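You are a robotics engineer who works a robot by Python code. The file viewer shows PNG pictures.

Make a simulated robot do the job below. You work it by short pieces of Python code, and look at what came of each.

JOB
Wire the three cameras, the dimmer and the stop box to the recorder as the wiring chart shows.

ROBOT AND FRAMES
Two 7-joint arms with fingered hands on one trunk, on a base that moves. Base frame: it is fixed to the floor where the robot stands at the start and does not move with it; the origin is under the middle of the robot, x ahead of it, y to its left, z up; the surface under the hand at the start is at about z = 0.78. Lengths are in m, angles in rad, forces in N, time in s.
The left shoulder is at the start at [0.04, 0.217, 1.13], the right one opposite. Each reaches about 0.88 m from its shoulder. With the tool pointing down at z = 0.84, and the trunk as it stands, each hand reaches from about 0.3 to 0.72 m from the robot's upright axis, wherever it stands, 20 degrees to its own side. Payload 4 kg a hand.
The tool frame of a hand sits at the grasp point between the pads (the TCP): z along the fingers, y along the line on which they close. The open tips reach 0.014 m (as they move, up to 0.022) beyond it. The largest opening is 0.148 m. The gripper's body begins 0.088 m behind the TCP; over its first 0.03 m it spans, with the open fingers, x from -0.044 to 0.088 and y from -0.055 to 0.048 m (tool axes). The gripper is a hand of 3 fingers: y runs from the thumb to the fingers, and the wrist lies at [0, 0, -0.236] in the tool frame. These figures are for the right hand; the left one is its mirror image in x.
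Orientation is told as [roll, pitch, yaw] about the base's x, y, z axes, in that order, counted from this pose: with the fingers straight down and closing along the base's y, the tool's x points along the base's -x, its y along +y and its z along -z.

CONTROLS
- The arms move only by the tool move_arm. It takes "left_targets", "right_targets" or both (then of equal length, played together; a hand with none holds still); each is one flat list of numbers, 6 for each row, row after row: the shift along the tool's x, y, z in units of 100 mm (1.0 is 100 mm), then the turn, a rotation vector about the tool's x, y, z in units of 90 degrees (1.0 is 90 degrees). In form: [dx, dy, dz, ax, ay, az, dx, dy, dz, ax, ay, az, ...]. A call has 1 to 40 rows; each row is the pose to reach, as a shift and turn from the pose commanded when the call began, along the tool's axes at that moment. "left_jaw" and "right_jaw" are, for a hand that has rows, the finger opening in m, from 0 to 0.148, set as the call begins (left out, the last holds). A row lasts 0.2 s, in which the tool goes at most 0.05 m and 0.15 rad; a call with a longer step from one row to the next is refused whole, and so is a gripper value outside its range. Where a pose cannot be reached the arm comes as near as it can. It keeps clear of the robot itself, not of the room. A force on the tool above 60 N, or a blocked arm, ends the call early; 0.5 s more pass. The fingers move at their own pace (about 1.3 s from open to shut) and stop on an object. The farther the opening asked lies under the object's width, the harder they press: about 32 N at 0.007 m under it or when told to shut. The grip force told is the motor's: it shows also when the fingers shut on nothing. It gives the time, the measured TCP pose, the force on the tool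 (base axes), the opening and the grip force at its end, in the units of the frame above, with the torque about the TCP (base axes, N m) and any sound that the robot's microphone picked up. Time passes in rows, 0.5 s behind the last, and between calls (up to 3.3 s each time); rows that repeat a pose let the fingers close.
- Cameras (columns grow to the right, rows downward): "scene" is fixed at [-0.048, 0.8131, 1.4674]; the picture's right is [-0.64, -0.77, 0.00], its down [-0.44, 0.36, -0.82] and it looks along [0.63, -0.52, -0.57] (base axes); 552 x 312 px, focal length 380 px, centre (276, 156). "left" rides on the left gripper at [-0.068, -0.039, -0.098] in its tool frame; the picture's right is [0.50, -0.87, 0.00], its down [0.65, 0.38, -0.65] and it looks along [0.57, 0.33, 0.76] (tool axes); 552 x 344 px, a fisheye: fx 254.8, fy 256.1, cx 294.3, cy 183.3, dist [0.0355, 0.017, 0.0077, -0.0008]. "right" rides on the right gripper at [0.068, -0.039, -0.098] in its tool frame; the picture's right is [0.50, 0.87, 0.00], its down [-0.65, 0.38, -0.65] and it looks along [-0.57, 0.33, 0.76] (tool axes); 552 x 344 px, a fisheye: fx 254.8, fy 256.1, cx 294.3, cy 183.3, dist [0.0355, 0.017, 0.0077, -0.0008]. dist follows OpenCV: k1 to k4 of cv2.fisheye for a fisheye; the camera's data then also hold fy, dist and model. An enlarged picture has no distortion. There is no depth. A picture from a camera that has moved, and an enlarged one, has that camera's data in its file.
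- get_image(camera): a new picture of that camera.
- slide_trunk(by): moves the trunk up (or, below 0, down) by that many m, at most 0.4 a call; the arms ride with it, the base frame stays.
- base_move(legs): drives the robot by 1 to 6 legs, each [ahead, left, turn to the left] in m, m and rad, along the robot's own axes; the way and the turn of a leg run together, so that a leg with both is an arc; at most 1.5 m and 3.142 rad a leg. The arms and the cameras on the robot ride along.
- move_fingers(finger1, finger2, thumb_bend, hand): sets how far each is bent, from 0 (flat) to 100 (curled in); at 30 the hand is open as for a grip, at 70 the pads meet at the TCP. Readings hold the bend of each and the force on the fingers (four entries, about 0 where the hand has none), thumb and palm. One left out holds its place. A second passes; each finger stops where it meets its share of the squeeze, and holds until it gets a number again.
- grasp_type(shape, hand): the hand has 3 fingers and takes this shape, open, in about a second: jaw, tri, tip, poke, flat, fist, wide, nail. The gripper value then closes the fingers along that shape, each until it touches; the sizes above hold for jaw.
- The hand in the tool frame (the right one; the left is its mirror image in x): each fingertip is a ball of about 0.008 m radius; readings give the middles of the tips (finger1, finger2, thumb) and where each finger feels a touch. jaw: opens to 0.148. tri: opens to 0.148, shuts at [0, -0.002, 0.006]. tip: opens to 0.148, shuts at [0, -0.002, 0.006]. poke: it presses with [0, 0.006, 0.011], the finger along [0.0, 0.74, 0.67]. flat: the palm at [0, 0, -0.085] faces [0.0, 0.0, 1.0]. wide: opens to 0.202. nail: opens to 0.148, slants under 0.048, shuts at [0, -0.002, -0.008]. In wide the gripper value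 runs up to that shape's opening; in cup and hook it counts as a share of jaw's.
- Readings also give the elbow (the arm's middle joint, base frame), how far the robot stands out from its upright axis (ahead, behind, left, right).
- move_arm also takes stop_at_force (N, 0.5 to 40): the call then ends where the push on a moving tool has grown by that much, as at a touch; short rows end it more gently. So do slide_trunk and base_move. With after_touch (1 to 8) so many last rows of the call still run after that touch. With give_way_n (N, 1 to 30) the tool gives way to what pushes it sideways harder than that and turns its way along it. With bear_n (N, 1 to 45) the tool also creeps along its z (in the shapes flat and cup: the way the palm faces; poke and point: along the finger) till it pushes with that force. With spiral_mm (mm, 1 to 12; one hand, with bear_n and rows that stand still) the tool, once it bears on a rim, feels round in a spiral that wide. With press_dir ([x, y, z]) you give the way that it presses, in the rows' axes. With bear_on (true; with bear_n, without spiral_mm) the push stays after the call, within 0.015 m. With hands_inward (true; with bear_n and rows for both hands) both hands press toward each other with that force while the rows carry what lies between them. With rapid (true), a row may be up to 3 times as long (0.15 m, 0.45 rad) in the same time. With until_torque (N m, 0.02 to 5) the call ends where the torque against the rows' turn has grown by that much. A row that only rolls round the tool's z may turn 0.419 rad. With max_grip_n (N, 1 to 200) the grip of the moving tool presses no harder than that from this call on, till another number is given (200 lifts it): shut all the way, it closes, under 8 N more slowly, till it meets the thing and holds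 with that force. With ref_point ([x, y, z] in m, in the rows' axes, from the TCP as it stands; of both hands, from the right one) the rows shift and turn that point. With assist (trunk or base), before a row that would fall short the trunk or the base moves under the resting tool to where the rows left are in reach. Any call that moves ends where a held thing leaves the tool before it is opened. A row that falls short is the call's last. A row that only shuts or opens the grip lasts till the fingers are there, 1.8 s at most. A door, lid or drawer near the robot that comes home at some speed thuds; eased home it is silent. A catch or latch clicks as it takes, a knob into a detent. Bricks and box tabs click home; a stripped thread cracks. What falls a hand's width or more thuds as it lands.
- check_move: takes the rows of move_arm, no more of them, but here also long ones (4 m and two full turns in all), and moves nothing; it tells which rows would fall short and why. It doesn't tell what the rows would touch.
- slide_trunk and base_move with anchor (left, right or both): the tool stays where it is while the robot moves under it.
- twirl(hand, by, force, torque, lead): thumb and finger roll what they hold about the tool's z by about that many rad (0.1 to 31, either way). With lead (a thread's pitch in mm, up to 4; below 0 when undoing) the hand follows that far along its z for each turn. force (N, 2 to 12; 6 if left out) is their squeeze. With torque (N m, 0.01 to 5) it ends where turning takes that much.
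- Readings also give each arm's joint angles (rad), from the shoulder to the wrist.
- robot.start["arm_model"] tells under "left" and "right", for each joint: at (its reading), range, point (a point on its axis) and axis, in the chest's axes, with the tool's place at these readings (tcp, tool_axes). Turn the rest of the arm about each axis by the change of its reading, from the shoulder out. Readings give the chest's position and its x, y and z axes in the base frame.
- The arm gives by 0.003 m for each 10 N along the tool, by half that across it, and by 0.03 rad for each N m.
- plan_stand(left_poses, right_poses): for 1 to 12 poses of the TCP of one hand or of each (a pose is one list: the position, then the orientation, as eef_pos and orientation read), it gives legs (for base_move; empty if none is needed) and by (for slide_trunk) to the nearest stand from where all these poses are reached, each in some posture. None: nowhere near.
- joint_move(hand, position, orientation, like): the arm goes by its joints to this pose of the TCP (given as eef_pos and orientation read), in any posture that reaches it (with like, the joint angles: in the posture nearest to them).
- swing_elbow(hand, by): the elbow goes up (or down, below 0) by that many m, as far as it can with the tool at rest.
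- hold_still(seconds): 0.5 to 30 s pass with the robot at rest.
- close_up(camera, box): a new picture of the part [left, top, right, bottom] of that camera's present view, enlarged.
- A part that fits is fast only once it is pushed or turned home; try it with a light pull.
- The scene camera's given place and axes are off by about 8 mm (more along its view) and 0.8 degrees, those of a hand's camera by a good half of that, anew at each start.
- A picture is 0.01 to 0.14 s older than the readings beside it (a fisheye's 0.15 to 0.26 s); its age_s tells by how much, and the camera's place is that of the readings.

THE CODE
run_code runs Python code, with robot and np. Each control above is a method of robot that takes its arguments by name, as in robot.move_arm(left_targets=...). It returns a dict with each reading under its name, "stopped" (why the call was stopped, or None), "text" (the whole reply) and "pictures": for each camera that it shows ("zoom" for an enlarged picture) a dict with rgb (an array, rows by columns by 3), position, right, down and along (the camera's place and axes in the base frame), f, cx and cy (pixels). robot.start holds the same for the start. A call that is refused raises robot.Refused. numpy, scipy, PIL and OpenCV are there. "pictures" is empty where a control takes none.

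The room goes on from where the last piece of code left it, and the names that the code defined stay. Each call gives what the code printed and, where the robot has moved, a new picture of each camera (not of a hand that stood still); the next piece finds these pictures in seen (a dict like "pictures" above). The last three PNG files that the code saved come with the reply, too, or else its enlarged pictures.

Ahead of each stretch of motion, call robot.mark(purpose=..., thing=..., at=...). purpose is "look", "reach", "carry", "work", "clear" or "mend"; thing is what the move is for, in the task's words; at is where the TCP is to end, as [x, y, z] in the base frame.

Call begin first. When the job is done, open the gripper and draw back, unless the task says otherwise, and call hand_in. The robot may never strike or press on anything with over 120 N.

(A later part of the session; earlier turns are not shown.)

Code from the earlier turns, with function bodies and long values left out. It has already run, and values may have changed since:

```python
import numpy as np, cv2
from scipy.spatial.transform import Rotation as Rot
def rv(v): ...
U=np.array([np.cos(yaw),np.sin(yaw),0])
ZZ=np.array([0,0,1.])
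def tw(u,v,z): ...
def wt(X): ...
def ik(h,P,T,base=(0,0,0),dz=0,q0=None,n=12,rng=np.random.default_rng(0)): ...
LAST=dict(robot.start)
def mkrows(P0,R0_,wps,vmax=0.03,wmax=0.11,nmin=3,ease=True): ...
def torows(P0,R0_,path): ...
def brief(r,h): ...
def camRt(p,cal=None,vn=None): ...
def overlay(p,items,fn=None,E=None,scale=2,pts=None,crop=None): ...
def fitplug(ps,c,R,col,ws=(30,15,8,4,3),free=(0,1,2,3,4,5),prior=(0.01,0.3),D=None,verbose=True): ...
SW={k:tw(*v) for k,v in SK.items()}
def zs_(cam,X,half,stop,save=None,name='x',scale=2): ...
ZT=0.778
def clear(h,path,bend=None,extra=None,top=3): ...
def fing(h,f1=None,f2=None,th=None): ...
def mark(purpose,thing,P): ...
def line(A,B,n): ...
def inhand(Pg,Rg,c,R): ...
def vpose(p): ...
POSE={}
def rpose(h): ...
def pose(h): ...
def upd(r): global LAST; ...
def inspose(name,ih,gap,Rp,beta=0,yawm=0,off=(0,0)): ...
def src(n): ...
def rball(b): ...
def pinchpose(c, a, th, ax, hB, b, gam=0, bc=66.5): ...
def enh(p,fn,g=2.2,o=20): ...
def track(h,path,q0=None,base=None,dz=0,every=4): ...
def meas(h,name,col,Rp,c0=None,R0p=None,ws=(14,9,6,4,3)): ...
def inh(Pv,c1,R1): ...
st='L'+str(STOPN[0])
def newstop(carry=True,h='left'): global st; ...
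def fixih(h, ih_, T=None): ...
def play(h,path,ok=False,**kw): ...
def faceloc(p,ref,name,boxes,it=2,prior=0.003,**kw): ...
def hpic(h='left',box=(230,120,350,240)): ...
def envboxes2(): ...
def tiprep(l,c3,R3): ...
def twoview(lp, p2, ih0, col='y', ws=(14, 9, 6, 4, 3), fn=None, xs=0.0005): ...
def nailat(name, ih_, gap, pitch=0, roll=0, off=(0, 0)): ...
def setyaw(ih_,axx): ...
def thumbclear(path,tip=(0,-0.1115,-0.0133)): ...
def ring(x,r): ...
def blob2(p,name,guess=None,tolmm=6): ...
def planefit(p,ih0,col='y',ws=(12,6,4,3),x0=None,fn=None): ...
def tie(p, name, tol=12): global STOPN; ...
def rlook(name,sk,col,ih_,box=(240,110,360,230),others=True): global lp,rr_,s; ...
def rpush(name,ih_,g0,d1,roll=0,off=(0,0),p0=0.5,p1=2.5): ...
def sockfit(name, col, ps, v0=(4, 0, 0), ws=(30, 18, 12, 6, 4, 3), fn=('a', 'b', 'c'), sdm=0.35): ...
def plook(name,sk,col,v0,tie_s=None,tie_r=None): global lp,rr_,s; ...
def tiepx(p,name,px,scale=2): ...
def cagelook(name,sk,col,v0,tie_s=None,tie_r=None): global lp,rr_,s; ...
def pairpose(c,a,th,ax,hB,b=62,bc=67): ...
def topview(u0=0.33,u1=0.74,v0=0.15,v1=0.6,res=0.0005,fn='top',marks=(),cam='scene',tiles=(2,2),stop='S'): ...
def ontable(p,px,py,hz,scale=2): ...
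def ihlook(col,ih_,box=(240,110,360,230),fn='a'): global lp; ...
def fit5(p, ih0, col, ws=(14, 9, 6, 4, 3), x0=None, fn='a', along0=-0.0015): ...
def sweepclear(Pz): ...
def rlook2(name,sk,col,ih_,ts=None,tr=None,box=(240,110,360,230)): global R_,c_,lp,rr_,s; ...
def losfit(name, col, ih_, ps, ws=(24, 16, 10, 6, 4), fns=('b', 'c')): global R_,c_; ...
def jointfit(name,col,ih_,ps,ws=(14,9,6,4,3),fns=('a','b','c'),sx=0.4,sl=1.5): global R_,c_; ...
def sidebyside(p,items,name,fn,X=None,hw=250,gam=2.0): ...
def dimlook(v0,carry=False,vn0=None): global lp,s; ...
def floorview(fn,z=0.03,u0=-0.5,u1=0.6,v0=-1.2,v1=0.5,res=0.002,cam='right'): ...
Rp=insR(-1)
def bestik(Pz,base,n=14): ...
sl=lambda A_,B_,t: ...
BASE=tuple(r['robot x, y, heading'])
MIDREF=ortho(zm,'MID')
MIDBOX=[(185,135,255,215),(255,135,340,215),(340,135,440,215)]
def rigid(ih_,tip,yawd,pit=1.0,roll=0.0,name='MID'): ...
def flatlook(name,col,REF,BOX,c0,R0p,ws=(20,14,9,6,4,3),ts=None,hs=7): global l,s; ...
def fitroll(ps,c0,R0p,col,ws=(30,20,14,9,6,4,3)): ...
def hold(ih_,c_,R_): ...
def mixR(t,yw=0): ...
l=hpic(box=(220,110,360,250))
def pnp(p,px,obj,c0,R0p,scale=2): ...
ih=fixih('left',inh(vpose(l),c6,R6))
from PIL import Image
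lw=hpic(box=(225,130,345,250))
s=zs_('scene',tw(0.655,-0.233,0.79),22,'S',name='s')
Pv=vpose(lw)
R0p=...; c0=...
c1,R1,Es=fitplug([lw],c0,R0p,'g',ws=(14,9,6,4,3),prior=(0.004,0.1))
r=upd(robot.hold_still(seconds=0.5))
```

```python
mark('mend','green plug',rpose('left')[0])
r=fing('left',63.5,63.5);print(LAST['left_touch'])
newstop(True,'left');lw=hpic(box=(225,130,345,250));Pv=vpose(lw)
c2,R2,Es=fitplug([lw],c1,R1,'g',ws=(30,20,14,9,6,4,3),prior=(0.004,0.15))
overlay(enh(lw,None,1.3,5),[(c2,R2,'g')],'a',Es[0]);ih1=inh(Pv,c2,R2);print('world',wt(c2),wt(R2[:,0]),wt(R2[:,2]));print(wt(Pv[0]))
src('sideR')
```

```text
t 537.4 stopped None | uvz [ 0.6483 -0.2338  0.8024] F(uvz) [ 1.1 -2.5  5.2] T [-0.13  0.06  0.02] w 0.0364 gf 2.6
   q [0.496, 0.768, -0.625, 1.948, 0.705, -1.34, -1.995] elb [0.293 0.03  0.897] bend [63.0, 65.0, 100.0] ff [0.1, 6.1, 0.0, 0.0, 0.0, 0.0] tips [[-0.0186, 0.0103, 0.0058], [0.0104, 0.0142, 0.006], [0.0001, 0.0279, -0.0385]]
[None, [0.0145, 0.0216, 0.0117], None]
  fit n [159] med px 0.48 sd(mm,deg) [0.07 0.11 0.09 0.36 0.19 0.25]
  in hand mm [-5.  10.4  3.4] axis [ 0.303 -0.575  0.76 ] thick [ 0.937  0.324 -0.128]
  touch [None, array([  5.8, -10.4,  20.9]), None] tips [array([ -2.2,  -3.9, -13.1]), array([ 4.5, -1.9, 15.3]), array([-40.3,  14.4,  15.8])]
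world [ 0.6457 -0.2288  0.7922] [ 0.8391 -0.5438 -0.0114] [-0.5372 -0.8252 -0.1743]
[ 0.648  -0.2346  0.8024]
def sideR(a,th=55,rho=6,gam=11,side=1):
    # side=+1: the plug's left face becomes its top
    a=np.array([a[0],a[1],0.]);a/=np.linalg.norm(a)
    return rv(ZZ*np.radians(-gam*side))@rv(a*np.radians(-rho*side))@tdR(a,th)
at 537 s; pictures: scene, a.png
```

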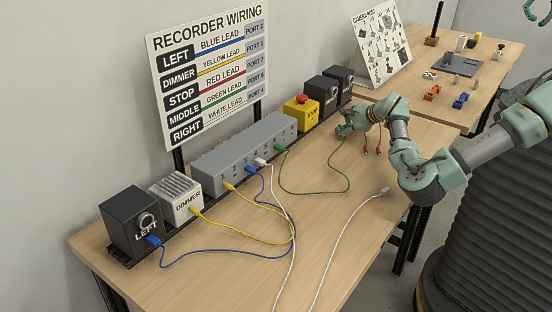

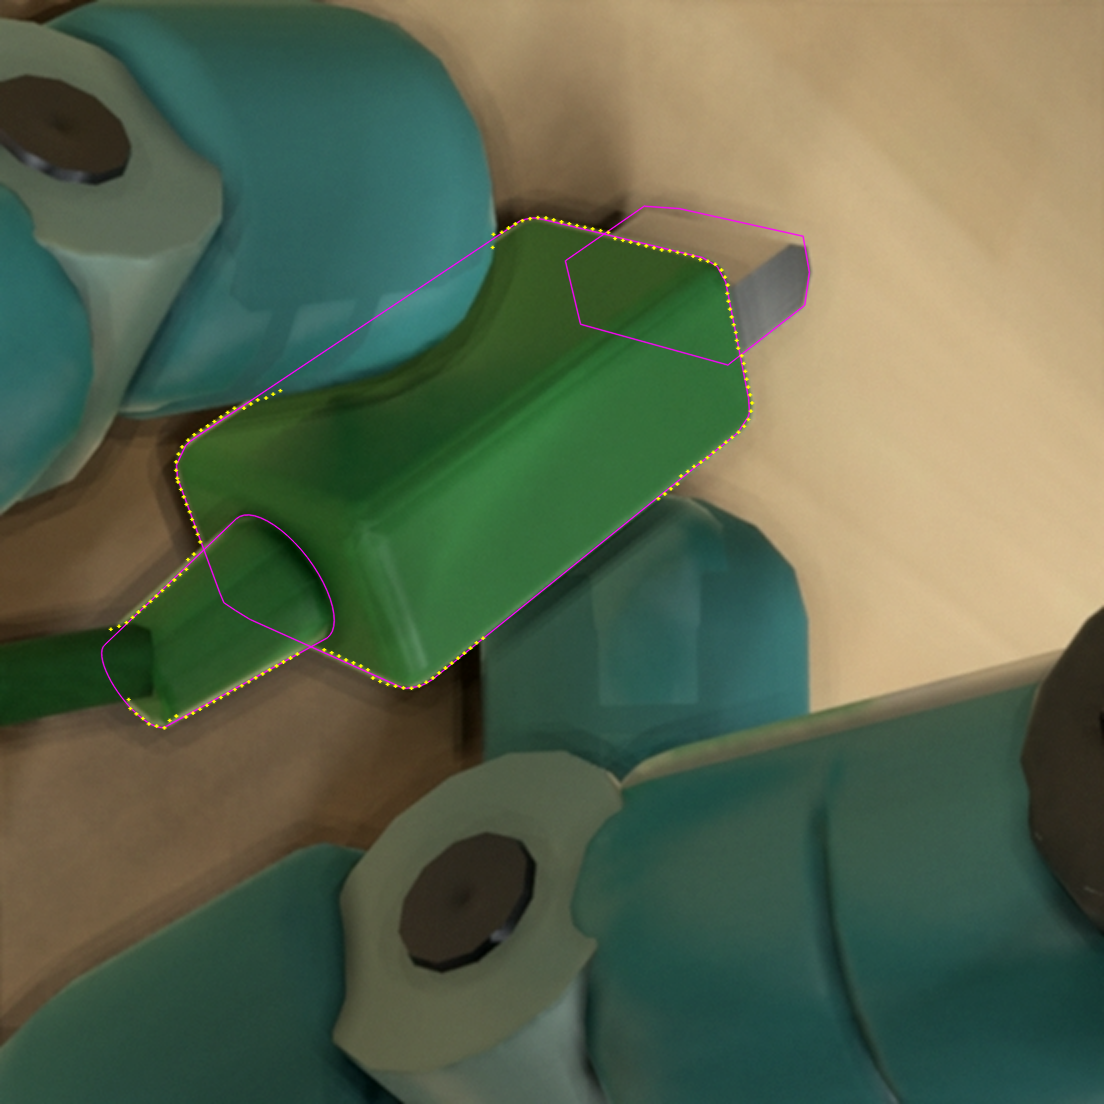

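```python
o,C=camRt(lw);d=c2-o;cT=o+d*((ZT+0.0097-o[2])/d[2]);print('plug',wt(cT))
a=R2[:,0].copy();a[2]=0;a/=np.linalg.norm(a)
cT2=cT+rv(ZZ*np.pi/2)@a*0.001
Pc=(rpose('left')[0]-tw(0.0003,-0.0011,0.0024),rpose('left')[1])
B=pinchpose(cT2,a,52,-0.005,0.0098,65.5,gam=7,bc=67);print(wt(Pc[0]),wt(B[0]),wt(B[1][:,2]))
M=line(Pc,B,2)[0];M=(M[0]+ZZ*0.004,M[1])
path=mkrows(*Pc,[M,B],wmax=0.07);print(len(path),[wt(p[0]).round(4) for p in path])
track('left',path);clear('left',path,[65,65,100])
```

```text
plug [ 0.6469 -0.232   0.7881]
[ 0.648  -0.2327  0.8   ] [ 0.6428 -0.2281  0.7985] [ 0.6041 -0.506  -0.6157]
8 [array([ 0.6477, -0.2324,  0.8007]), array([ 0.6472, -0.2319,  0.8018]), array([ 0.6463, -0.2312,  0.8029]), array([ 0.6454, -0.2304,  0.8032]), array([ 0.6445, -0.2296,  0.8026]), array([ 0.6437, -0.2288,  0.8009]), array([ 0.6431, -0.2283,  0.7993]), array([ 0.6428, -0.2281,  0.7985])]
    3 [ 0.51  0.88 -0.68  1.88  0.84 -1.04 -2.29] elb [0.29 0.06 0.93] m 0.63 dq 0.12
    7 [ 0.58  0.97 -0.77  1.78  1.1  -0.8  -2.71] elb [0.29 0.08 0.95] m 0.29 dq 0.05
   clearance mm: [('table', np.float64(-0.5), 'f1tip', 7), ('stop', np.float64(53.1), 'cam', 7), ('MID', np.float64(61.7), 'f1tip', 4)]
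at 537 s; pictures: none, as the robot has not moved
```

```python
B=pinchpose(cT2,a,52,-0.005,0.0108,65.5,gam=7,bc=67)
M=line(Pc,B,2)[0];M=(M[0]+ZZ*0.004,M[1])
mark('mend','green plug',B[0])
r=fing('left',65.5,65.5)
path=mkrows(*Pc,[M,B],wmax=0.07);POSE['left']=(LAST['clock'],Pc)
r=play('left',path+[B]*2);print(LAST['left_touch'])
newstop(True,'left');lw=hpic(box=(225,130,345,250));Pv=vpose(lw)
c3,R3,Es=fitplug([lw],c2,R2,'g',ws=(40,30,20,14,9,6,4,3),prior=(0.004,0.15))
overlay(enh(lw,None,1.3,5),[(c3,R3,'g')],'a',Es[0]);ih1=inh(Pv,c3,R3);print('world',wt(c3),wt(R3[:,0]),wt(R3[:,2]));print(wt(Pv[0]))
```

```text
t 538.6 stopped None | uvz [ 0.6494 -0.2323  0.8008] F(uvz) [-0.   0.3  0. ] T [-0.02 -0.01  0.  ] w 0.0363 gf 0.0
   q [0.494, 0.766, -0.627, 1.946, 0.702, -1.34, -1.997] elb [0.293 0.03  0.897] bend [65.0, 65.0, 100.0] ff [0.2, 0.0, 0.0, 0.0, 0.0, 0.1] tips [[-0.014, 0.0086, 0.0071], [0.0144, 0.0075, 0.0055], [0.0001, 0.0279, -0.0385]]
t 541.4 stopped None | uvz [ 0.6438 -0.2291  0.8003] F(uvz) [ 0.7  1.2 -0.6] T [0.   0.02 0.04] w 0.0363 gf 0.0
   q [0.593, 0.981, -0.777, 1.813, 1.094, -0.829, -2.669] elb [0.295 0.08  0.956] bend [65.0, 65.0, 99.0] ff [0.0, 0.1, 0.0, 0.1, 0.1, 0.1] tips [[-0.014, 0.0086, 0.0071], [0.0144, 0.0075, 0.0055], [0.0001, 0.0279, -0.0385]]
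   > left joints allow a turn about the tool's z of: [2.094, -6.283]
   err mm(uvz) [-0.5 -1.4  0. ] deg [-0.03 -0.24 -0.26] rows 10
[None, [0.0145, 0.0216, 0.0117], None]
  fit n [183] med px 0.46 sd(mm,deg) [0.05 0.08 0.09 0.43 0.27 0.26]
  in hand mm [-2.1  5.7  6.8] axis [-0.067 -0.6    0.798] thick [0.985 0.087 0.148]
  touch [None, array([ -6.7, -12.9,  18.4]), None] tips [array([ -0.7,  -4.4, -11.4]), array([-3.2,  1.9, 16.2]), array([-49.6,   9.2,  -2.6])]
world [ 0.6461 -0.2293  0.7903] [ 0.8111 -0.5844 -0.0231] [-0.5801 -0.7987 -0.1601]
[ 0.6434 -0.2297  0.7989]
at 541 s; pictures: scene, left, a.png
```

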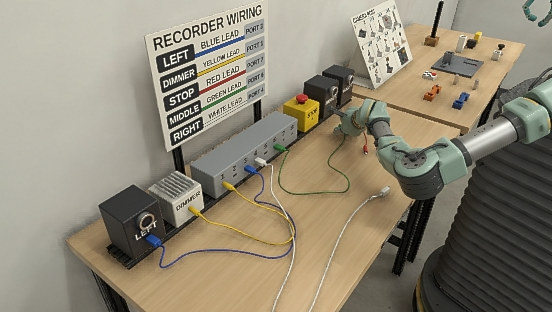

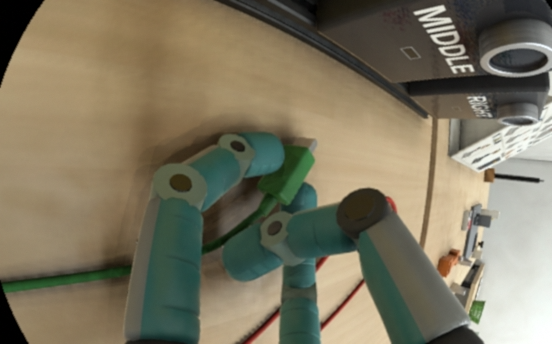

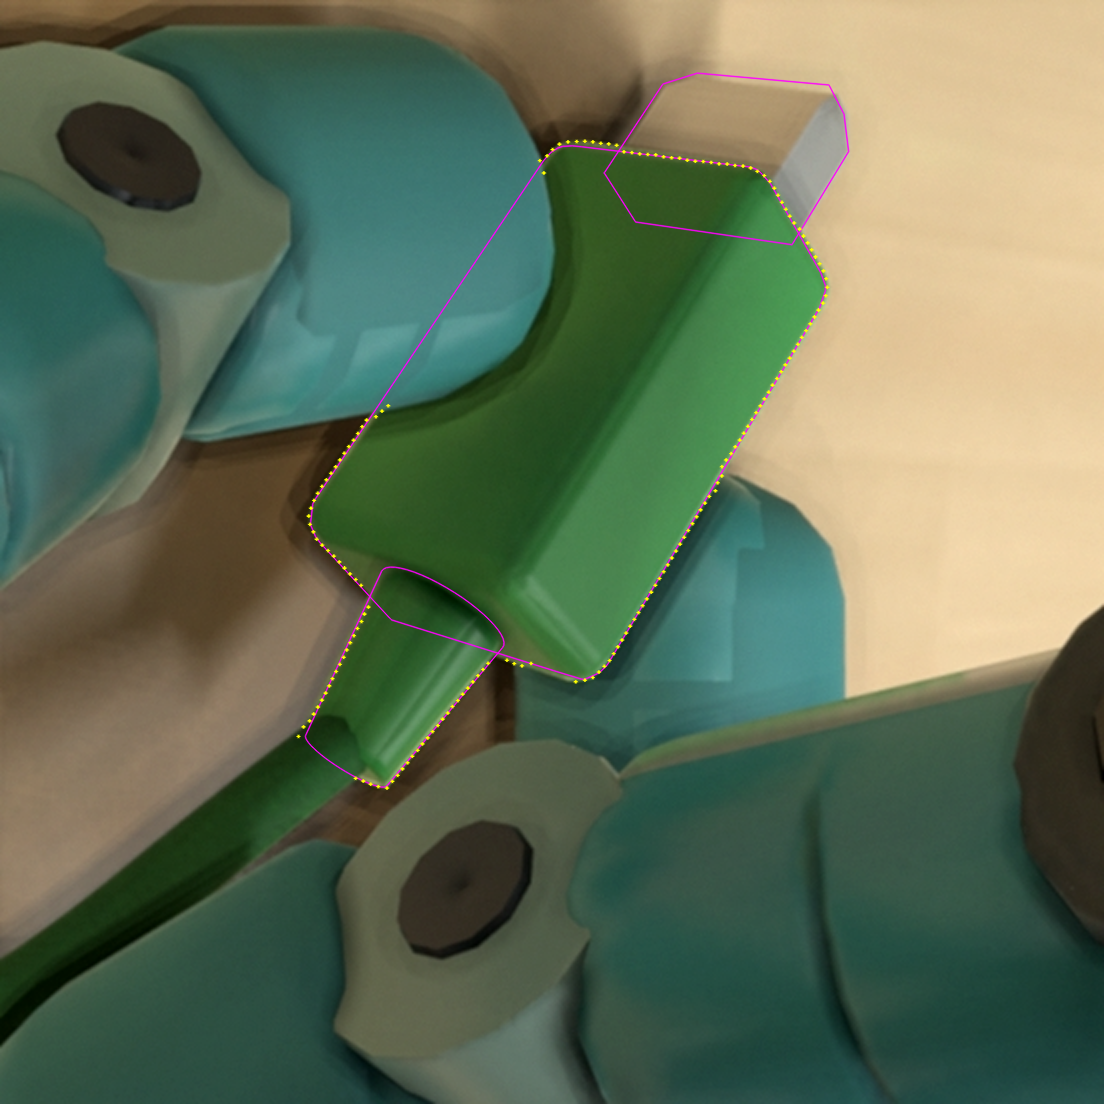

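```python
mark('reach','green plug',pose('left')[0])
r=fing('left',69.5,69.5);print(LAST['left_touch'])
newstop(True,'left');lw=hpic();Pv=vpose(lw)
c4,R4,Es=fitplug([lw],c3,R3,'g',ws=(50,40,30,20,14,9,6,4,3),prior=(0.004,0.15))
overlay(enh(lw,None,1.3,5),[(c4,R4,'g')],'a',Es[0]);ih1=inh(Pv,c4,R4);print('world',wt(c4),wt(R4[:,0]),wt(R4[:,2]));print(wt(Pv[0]))
```

```text
t 542.7 stopped None | uvz [ 0.6438 -0.2293  0.8002] F(uvz) [-0.1  0.   0.4] T [-0.01  0.02  0.01] w 0.0387 gf 10.6
   q [0.593, 0.979, -0.777, 1.813, 1.094, -0.829, -2.669] elb [0.295 0.083 0.953] bend [66.0, 67.0, 100.0] ff [10.9, 10.8, 0.0, 0.1, 0.0, 0.1] tips [[-0.0118, 0.005, 0.0078], [0.011, 0.005, 0.0081], [0.0001, 0.0279, -0.0385]]
[[-0.006, 0.005, 0.0092], [0.0061, 0.0051, 0.0081], None]
  fit n [104] med px 1.73 sd(mm,deg) [0.06 0.3  0.04 0.41 0.17 0.71]
  in hand mm [-1.3  0.7  7.3] axis [-0.106 -0.786  0.61 ] thick [ 0.877 -0.363 -0.315]
  touch [array([-1.7, -1.3, -6.3]), array([-3.8, -6.3,  4.7]), None] tips [array([ -2. ,   2.4, -10.9]), array([-4.2, -8.5,  9. ]), array([-49.4,  19. ,   5.8])]
world [ 0.6483 -0.2322  0.7938] [ 0.8109 -0.5339  0.2396] [-0.577  -0.6613  0.4793]
[ 0.6433 -0.2299  0.7989]
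at 543 s; pictures: scene, a.png
```

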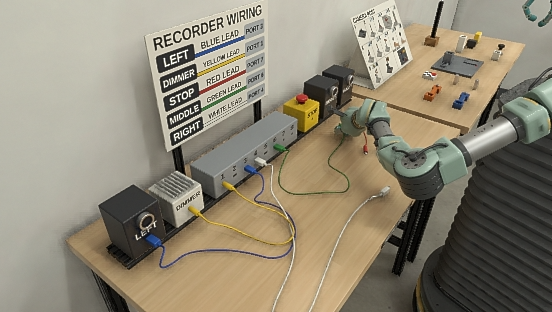

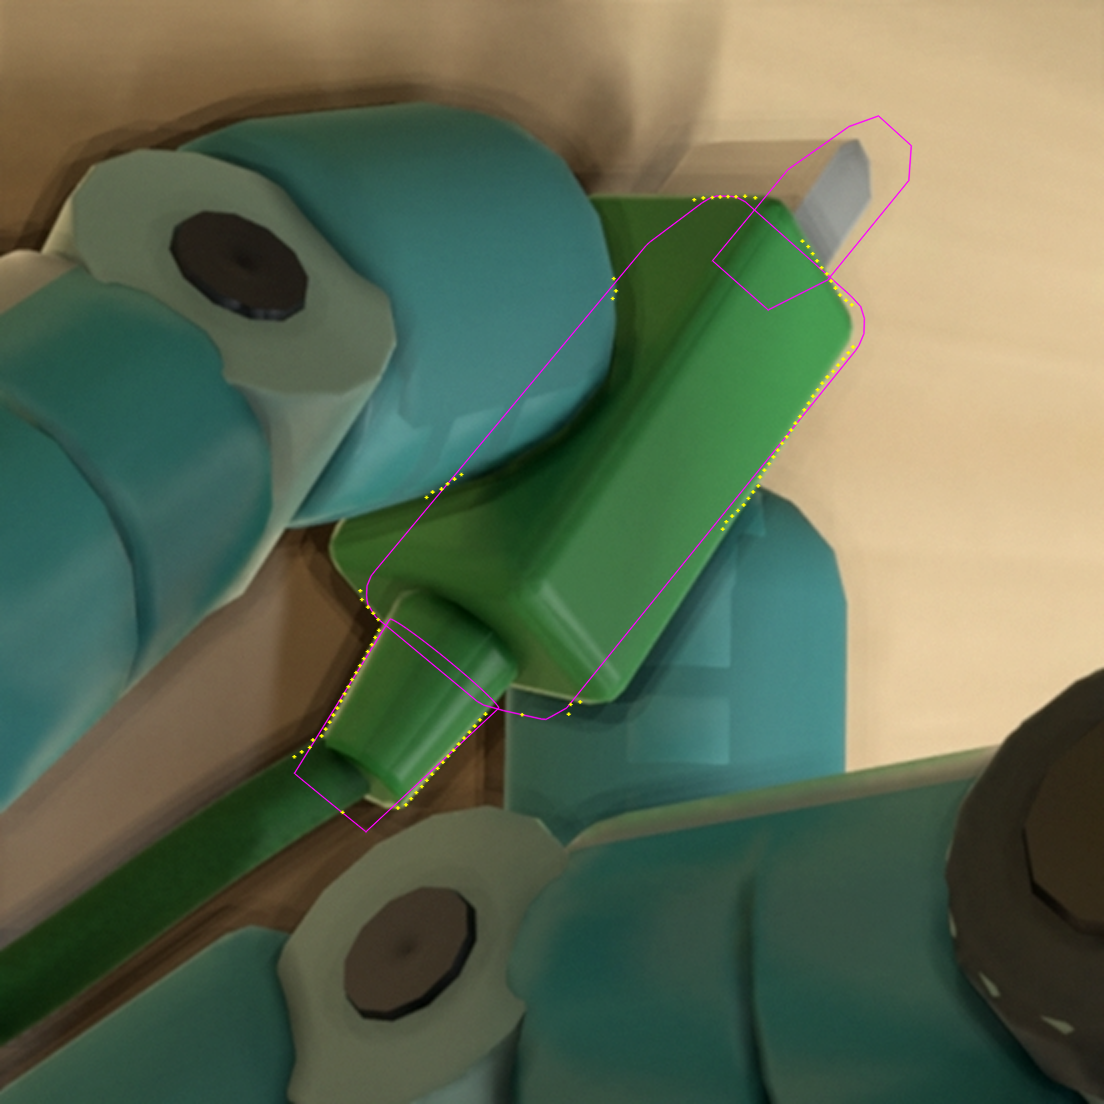

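```python
c0,R0p=pnp(lw,[(780,199),(852,322),(608,700),(530,582),(330,548),(868,160)],[(14.3,8,-5.6),(14.3,8,5.6),(-14.3,8,5.6),(-14.3,8,-5.6),(-14.3,-8,-5.6),(24.4,4,0)],c3,R3)
c4,R4,Es=fitplug([lw],c0,R0p,'g',ws=(14,9,6,4,3),prior=(0.004,0.1))
overlay(enh(lw,None,1.3,5),[(c4,R4,'g')],'a',Es[0]);ih1=inh(Pv,c4,R4);print('world',wt(c4),wt(R4[:,0]),wt(R4[:,2]))
ih=fixih('left',ih1);print(ih);inh((np.zeros(3),np.eye(3)),*ih)
Pi=inspose('MID',ih,0.007,Rp,1.5);print(wt(Pi[0]),wt(Pi[1][:,2]),wt(Pi[1][:,0]),wt(Pi[1][:,1]))
for s_ in ik('left',*Pi,BASE,0,q0=np.array([0.94,0.22,-1.43,1.2,0.5,-2.46,-1.96]),n=1): print(s_[0].round(2),wt(s_[1]),s_[2])
clear('left',[Pi,inspose('MID',ih,-0.011,Rp,1.5)],[66,67,100])
```

```text
pnp res 7.7
  fit n [164] med px 0.67 sd(mm,deg) [0.1  0.16 0.12 0.65 0.46 0.34]
  in hand mm [-2.2  1.   9. ] axis [-0.018 -0.607  0.795] thick [0.999 0.025 0.041]
  touch [array([-2.2, -3.5, -3.7]), array([-3.4, -2.3,  8.3]), None] tips [array([-3.3, -2.9, -9.6]), array([-3.4, -2. , 13.2]), array([-54.2,   7.5,   1. ])]
world [ 0.6497 -0.2324  0.7925] [ 0.7813 -0.624  -0.0159] [-0.624  -0.7801 -0.0457]
  slide 4.1 mm
(array([-0.    ,  0.0022,  0.0123]), array([[-0.0176,  0.0449,  0.9988],
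       [-0.6065, -0.7947,  0.025 ],
       [ 0.7949, -0.6054,  0.0412]]))
  in hand mm [-0.   2.2 12.3] axis [-0.018 -0.607  0.795] thick [0.999 0.025 0.041]
  touch [array([-4. , -0.6, -6. ]), array([-5.2,  0.5,  6. ]), None] tips [array([ -5.1,  -0. , -11.9]), array([-5.2,  0.8, 10.9]), array([-56. ,  10.3,  -1.3])]
[ 0.6808 -0.2829  0.8355] [ 0.7935  0.6054 -0.062 ] [-0.0437 -0.0449 -0.998 ] [-0.607   0.7947 -0.0091]
[ 0.94  0.25 -1.43  1.27  0.5  -2.44 -1.96] [ 0.39   -0.1762  0.9217] 0.4197865537449479
   clearance mm: [('table', np.float64(9.1), 'f2pip', 0), ('MIDlens', np.float64(12.1), 'f1dist', 1), ('MID', np.float64(12.4), 'f1tip', 1)]
at 543 s; pictures: a.png
```

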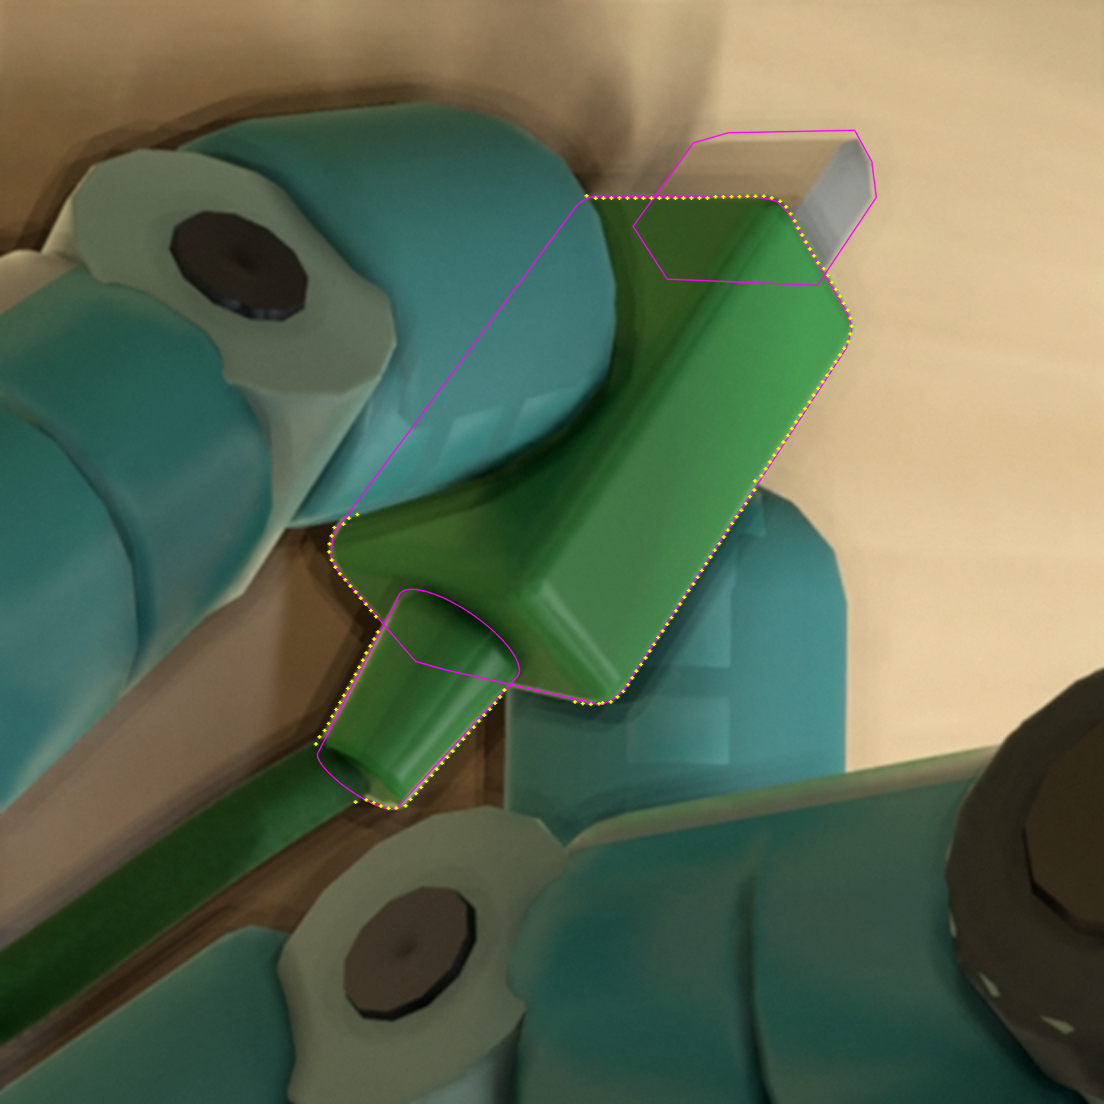

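```python
P0=pose('left');cw,Rw=P0[0]+P0[1]@ih[0],P0[1]@ih[1]
def plugR(hd,roll): return rv(ZZ*np.radians(hd))@rv(U*np.radians(roll))@Rp
print(np.degrees(Rot.from_matrix(plugR(-39,-90).T@Rw).as_rotvec()).round(1),np.degrees(Rot.from_matrix(plugR(-39,90).T@Rw).as_rotvec()).round(1))
Pi=inspose('MID',ih,0.009,Rp,2.0)
W1=hold(ih,tw(0.652,-0.239,0.822),plugR(-28,-80));W2=hold(ih,tw(0.664,-0.262,0.845),plugR(-10,-30));W3=inspose('MID',ih,0.018,Rp,2.0,off=(0,0.003))
path=mkrows(*P0,[W1,W2,W3,Pi],wmax=0.1);print(len(path))
track('left',path,every=3);clear('left',path[2:],[66,67,100],top=4)
print(robot.check_move(left_targets=torows(*P0,path))['text'])
```

```text
[ 2.6  0.  -0.7] [-177.4   -1.    -0.1]
20
    2 [ 0.56  0.9  -0.7   1.93  0.86 -1.1  -2.34] elb [0.3  0.06 0.94] m 0.58 dq 0.16
    5 [ 0.59  0.75 -0.74  2.02  0.65 -1.52 -2.15] elb [0.31 0.02 0.91] m 0.50 dq 0.14
    8 [ 0.62  0.59 -0.82  1.98  0.48 -1.87 -2.13] elb [ 0.33 -0.04  0.89] m 0.53 dq 0.10
    11 [ 0.67  0.45 -0.92  1.85  0.32 -2.09 -2.17] elb [ 0.34 -0.09  0.88] m 0.66 dq 0.06
    14 [ 0.71  0.32 -1.02  1.63  0.21 -2.26 -2.22] elb [ 0.35 -0.14  0.87] m 0.60 dq 0.09
    17 [ 0.76  0.23 -1.12  1.36  0.13 -2.32 -2.26] elb [ 0.36 -0.17  0.88] m 0.54 dq 0.07
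    19 [ 0.79  0.22 -1.15  1.28  0.13 -2.27 -2.25] elb [ 0.36 -0.18  0.89] m 0.59 dq 0.05
   clearance mm: [('table', np.float64(9.7), 'f2pip', 17), ('MIDlens', np.float64(26.3), 'f1tip', 17), ('MID', np.float64(32.3), 'f1tip', 17), ('rail', np.float64(42.7), 'f2tip', 17)]
every row is in reach
left fingertips at the last pose, as now bent (base frame): [[0.729, -0.108, 0.847], [0.728, -0.109, 0.824], [0.681, -0.131, 0.838]]
at 543 s; pictures: scene
```

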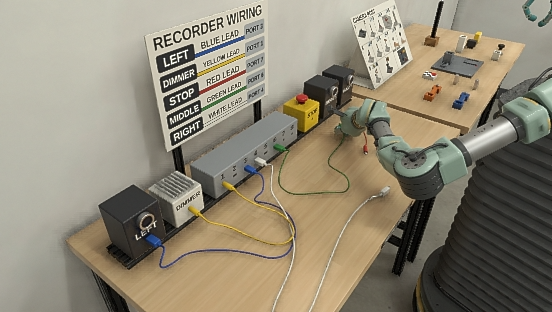

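```python
mark('carry','green plug',Pi[0])
r=play('left',path+[Pi]*4);print(LAST['left_touch'])
c3,R3=flatlook('MID','g',MIDREF,MIDBOX,None,None)
```

```text
t 547.8 stopped None | uvz [ 0.6812 -0.2848  0.8355] F(uvz) [ 0.3 -0.7 -0.2] T [-0.03  0.05 -0.01] w 0.0387 gf 10.3
   q [0.813, 0.23, -1.169, 1.314, 0.182, -2.32, -2.229] elb [ 0.366 -0.18   0.884] bend [66.0, 67.0, 100.0] ff [10.6, 10.6, 0.0, 0.0, 0.0, 0.0] tips [[-0.0119, 0.0059, 0.0079], [0.011, 0.005, 0.0081], [0.0001, 0.0279, -0.0385]]
   > left joints allow a turn about the tool's z of: [1.571, -3.665]
   err mm(uvz) [ 1.4 -0.8 -1.1] deg [0.11 0.53 0.3 ] rows 24
[[-0.0058, 0.0061, 0.0094], [0.0057, 0.0049, 0.0084], None]
  faceloc [-0.09 -0.59 -0.47] res 0.3 [(0.97, -2.4, -2.8), (0.99, -2.6, -2.6), (0.99, -2.6, -2.4)]
  faceloc [-0.01 -0.01  0.01] res 0.3 [(0.97, 0.1, -0.2), (1.0, -0.0, -0.0), (1.0, 0.0, 0.2)]
  fit n [115, 86] med px 0.68 sd(mm,deg) [0.03 0.04 0.03 0.43 0.14 0.15]
tip - socket (u,v,z) mm [-9.89 -0.47 -1.4 ]  roll/pitch/yaw deg [-4.4  2.2  0.9]
  in hand mm [-0.5  4.  10.9] axis [-0.018 -0.599  0.801] thick [ 0.999 -0.037 -0.006]
  touch [array([-2.4, -0.6, -5.3]), array([-2.6,  0.6,  6.2]), None] tips [array([ -3.3,   0.7, -11.4]), array([-3. ,  0.5, 11.5]), array([-53.9,  10.5,   0. ])]
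  vis [ 0.6801 -0.2843  0.834 ] cmd [ 0.6812 -0.2848  0.8355]
at 548 s; pictures: scene, left, a.png, b.png
```

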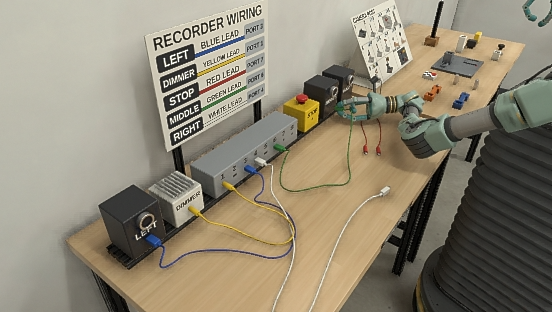

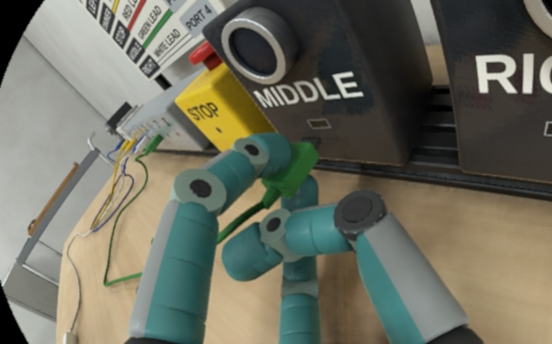

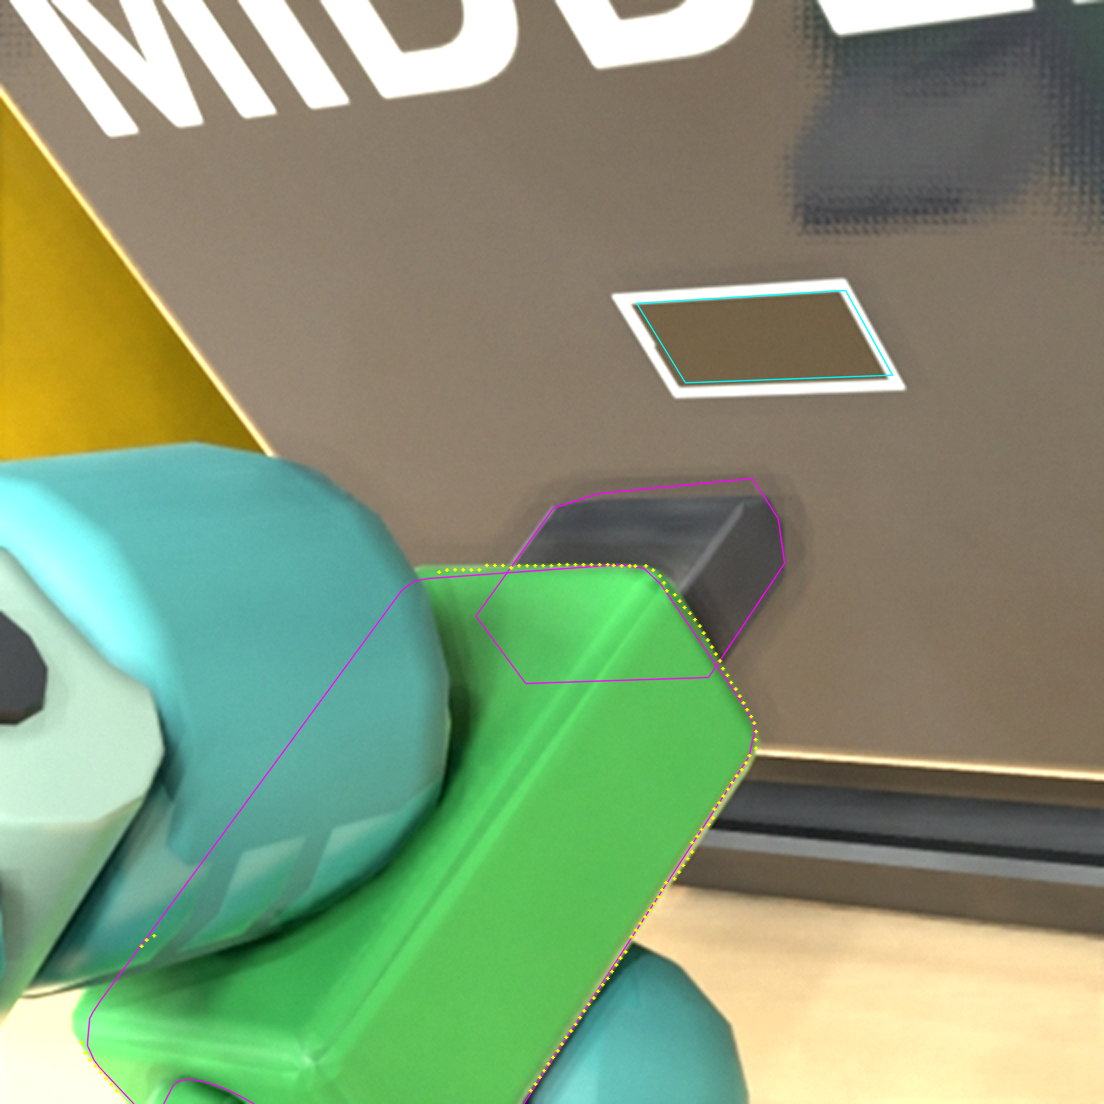

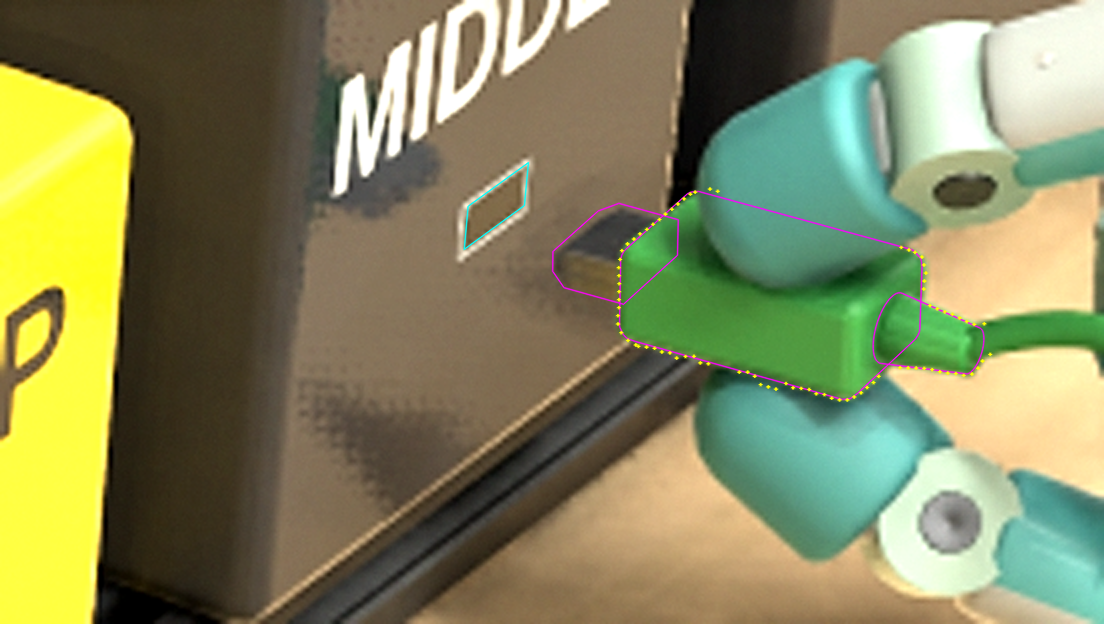

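```python
Pv=vpose(l)
c3,R3=meas('left','MID','g',Rp,c3,rv(U*np.radians(4))@R3,ws=(9,6,4,3))
```

```text
slide 2.10 mm, scene med 1.75 px
   slide 0.41 mm, scene med 1.94 px
   slide 0.33 mm, scene med 2.36 px
  fit n [123, 82] med px 0.66 sd(mm,deg) [0.06 0.05 0.04 0.29 0.14 0.14]
tip - socket (u,v,z) mm [-9.12 -0.13 -1.65]  roll/pitch/yaw deg [-0.4  2.7  0.6]
  vis [ 0.6818 -0.2825  0.8325] read [ 0.6812 -0.2848  0.8355]
  in hand mm [-1.8  3.5  9.3] axis [-0.009 -0.601  0.799] thick [0.999 0.025 0.03 ]
  touch in plug [array([-1.4, -2.3, -3.9]), array([-1.6, -0.3,  7.5]), None]
at 548 s; pictures: a.png, b.png
```

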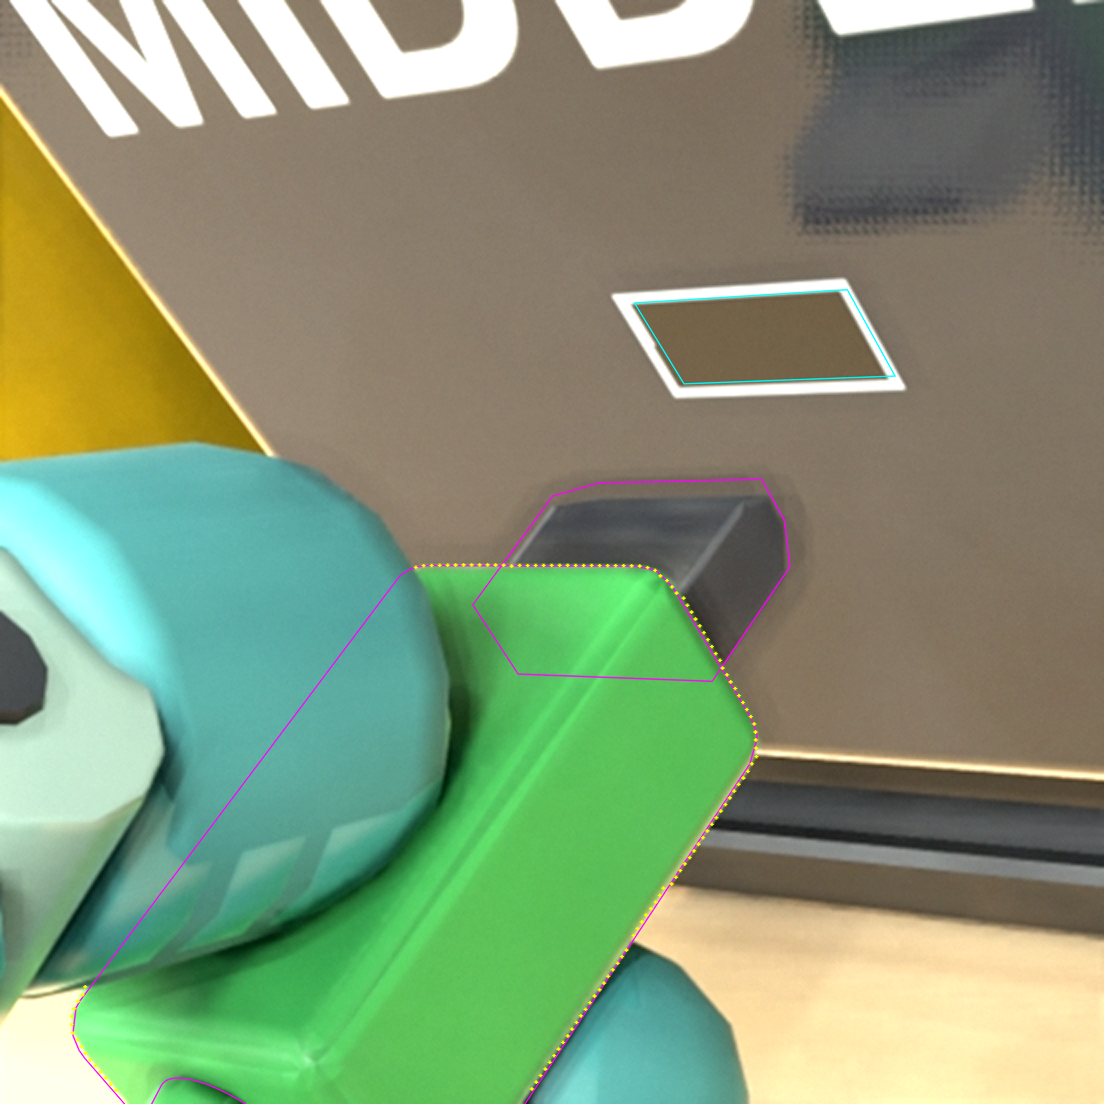

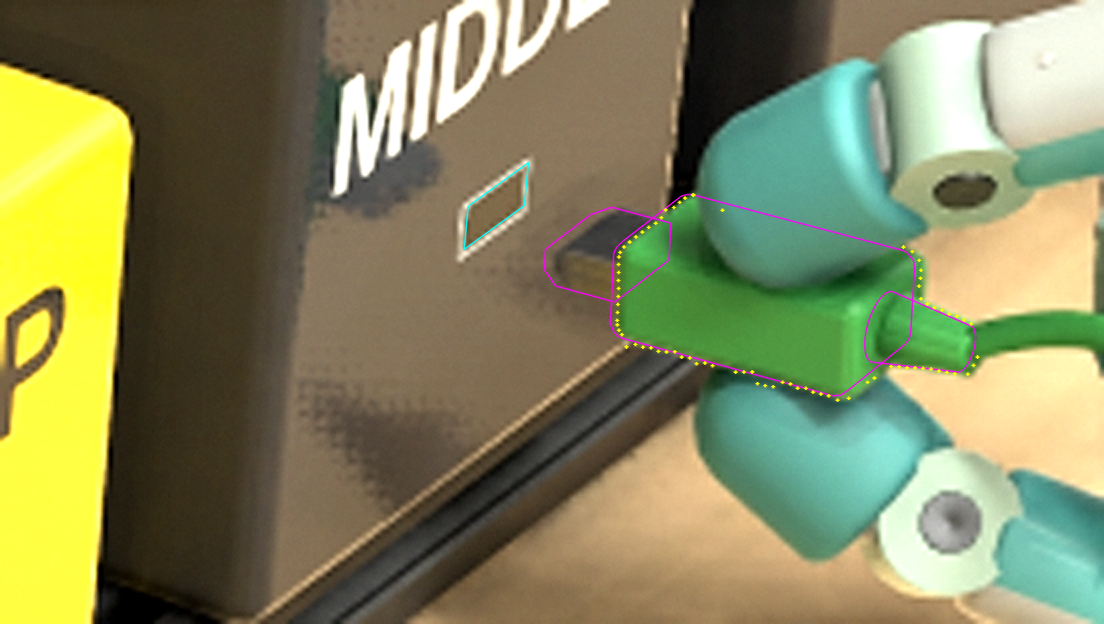

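```python
P0=pose('left');A=(P0[0]+tw(0.0070,0.0003,0.0014),P0[1]);rp0=rpose('left')
mark('carry','green plug',A[0])
r=play('left',line(P0,A,3)+[A]*3);print('moved',wt(rpose('left')[0]-rp0[0])*1000)
ihv=inhand(*vpose(l),c3,R3)
newstop(True,'left');lf=zs_('left',SW['MID']+ZZ*0.018,70,st,name='lf');faceloc(lf,MIDREF,'MID',MIDBOX)
l=zs_('left',SW['MID']-U*0.014,45,st,name='l');s=zs_('scene',SW['MID']-U*0.015,7,'S',name='s')
Pv=vpose(l);c3,R3=meas('left','MID','g',Rp,Pv[0]+Pv[1]@ihv[0],Pv[1]@ihv[1],ws=(14,9,6,4,3))
```

```text
t 549.8 stopped None | uvz [ 0.6888 -0.2841  0.8361] F(uvz) [ 0.5 -0.  -0.3] T [-0.03  0.02 -0.02] w 0.0387 gf 10.6
   q [0.831, 0.23, -1.178, 1.286, 0.185, -2.292, -2.234] elb [ 0.369 -0.179  0.891] bend [66.0, 67.0, 100.0] ff [10.5, 10.6, 0.1, 0.0, 0.0, 0.0] tips [[-0.0119, 0.0059, 0.0079], [0.011, 0.005, 0.0081], [0.0001, 0.0279, -0.0385]]
   > left joints allow a turn about the tool's z of: [1.571, -4.538]
   err mm(uvz) [ 0.6  0.5 -0.8] deg [-0.12  0.06  0.02] rows 6
moved [7.5844 0.7527 0.6   ]
  faceloc [-2.63 -1.61  1.21] res 0.7 [(0.95, 8.7, -3.2), (0.97, 5.6, -2.8), (0.98, 2.8, -2.2)]
  faceloc [-0.3  -0.29  0.25] res 0.6 [(0.97, 0.6, -0.2), (0.99, 0.0, 0.2), (1.0, -0.1, 0.7)]
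   slide 3.05 mm, scene med 1.30 px
   slide 0.12 mm, scene med 1.46 px
  fit n [147, 85] med px 0.56 sd(mm,deg) [0.03 0.04 0.02 0.18 0.09 0.14]
tip - socket (u,v,z) mm [-2.    0.18 -1.35]  roll/pitch/yaw deg [0.3 3.4 1.1]
  vis [ 0.6889 -0.2823  0.833 ] read [ 0.6888 -0.2841  0.8361]
  in hand mm [-1.9  3.4  9.2] axis [ 0.004 -0.59   0.807] thick [0.999 0.041 0.026]
  touch in plug [array([-2.3, -2.6, -4.2]), array([-2.2, -0.9,  7.8]), None]
at 550 s; pictures: scene, left, a.png, b.png
```

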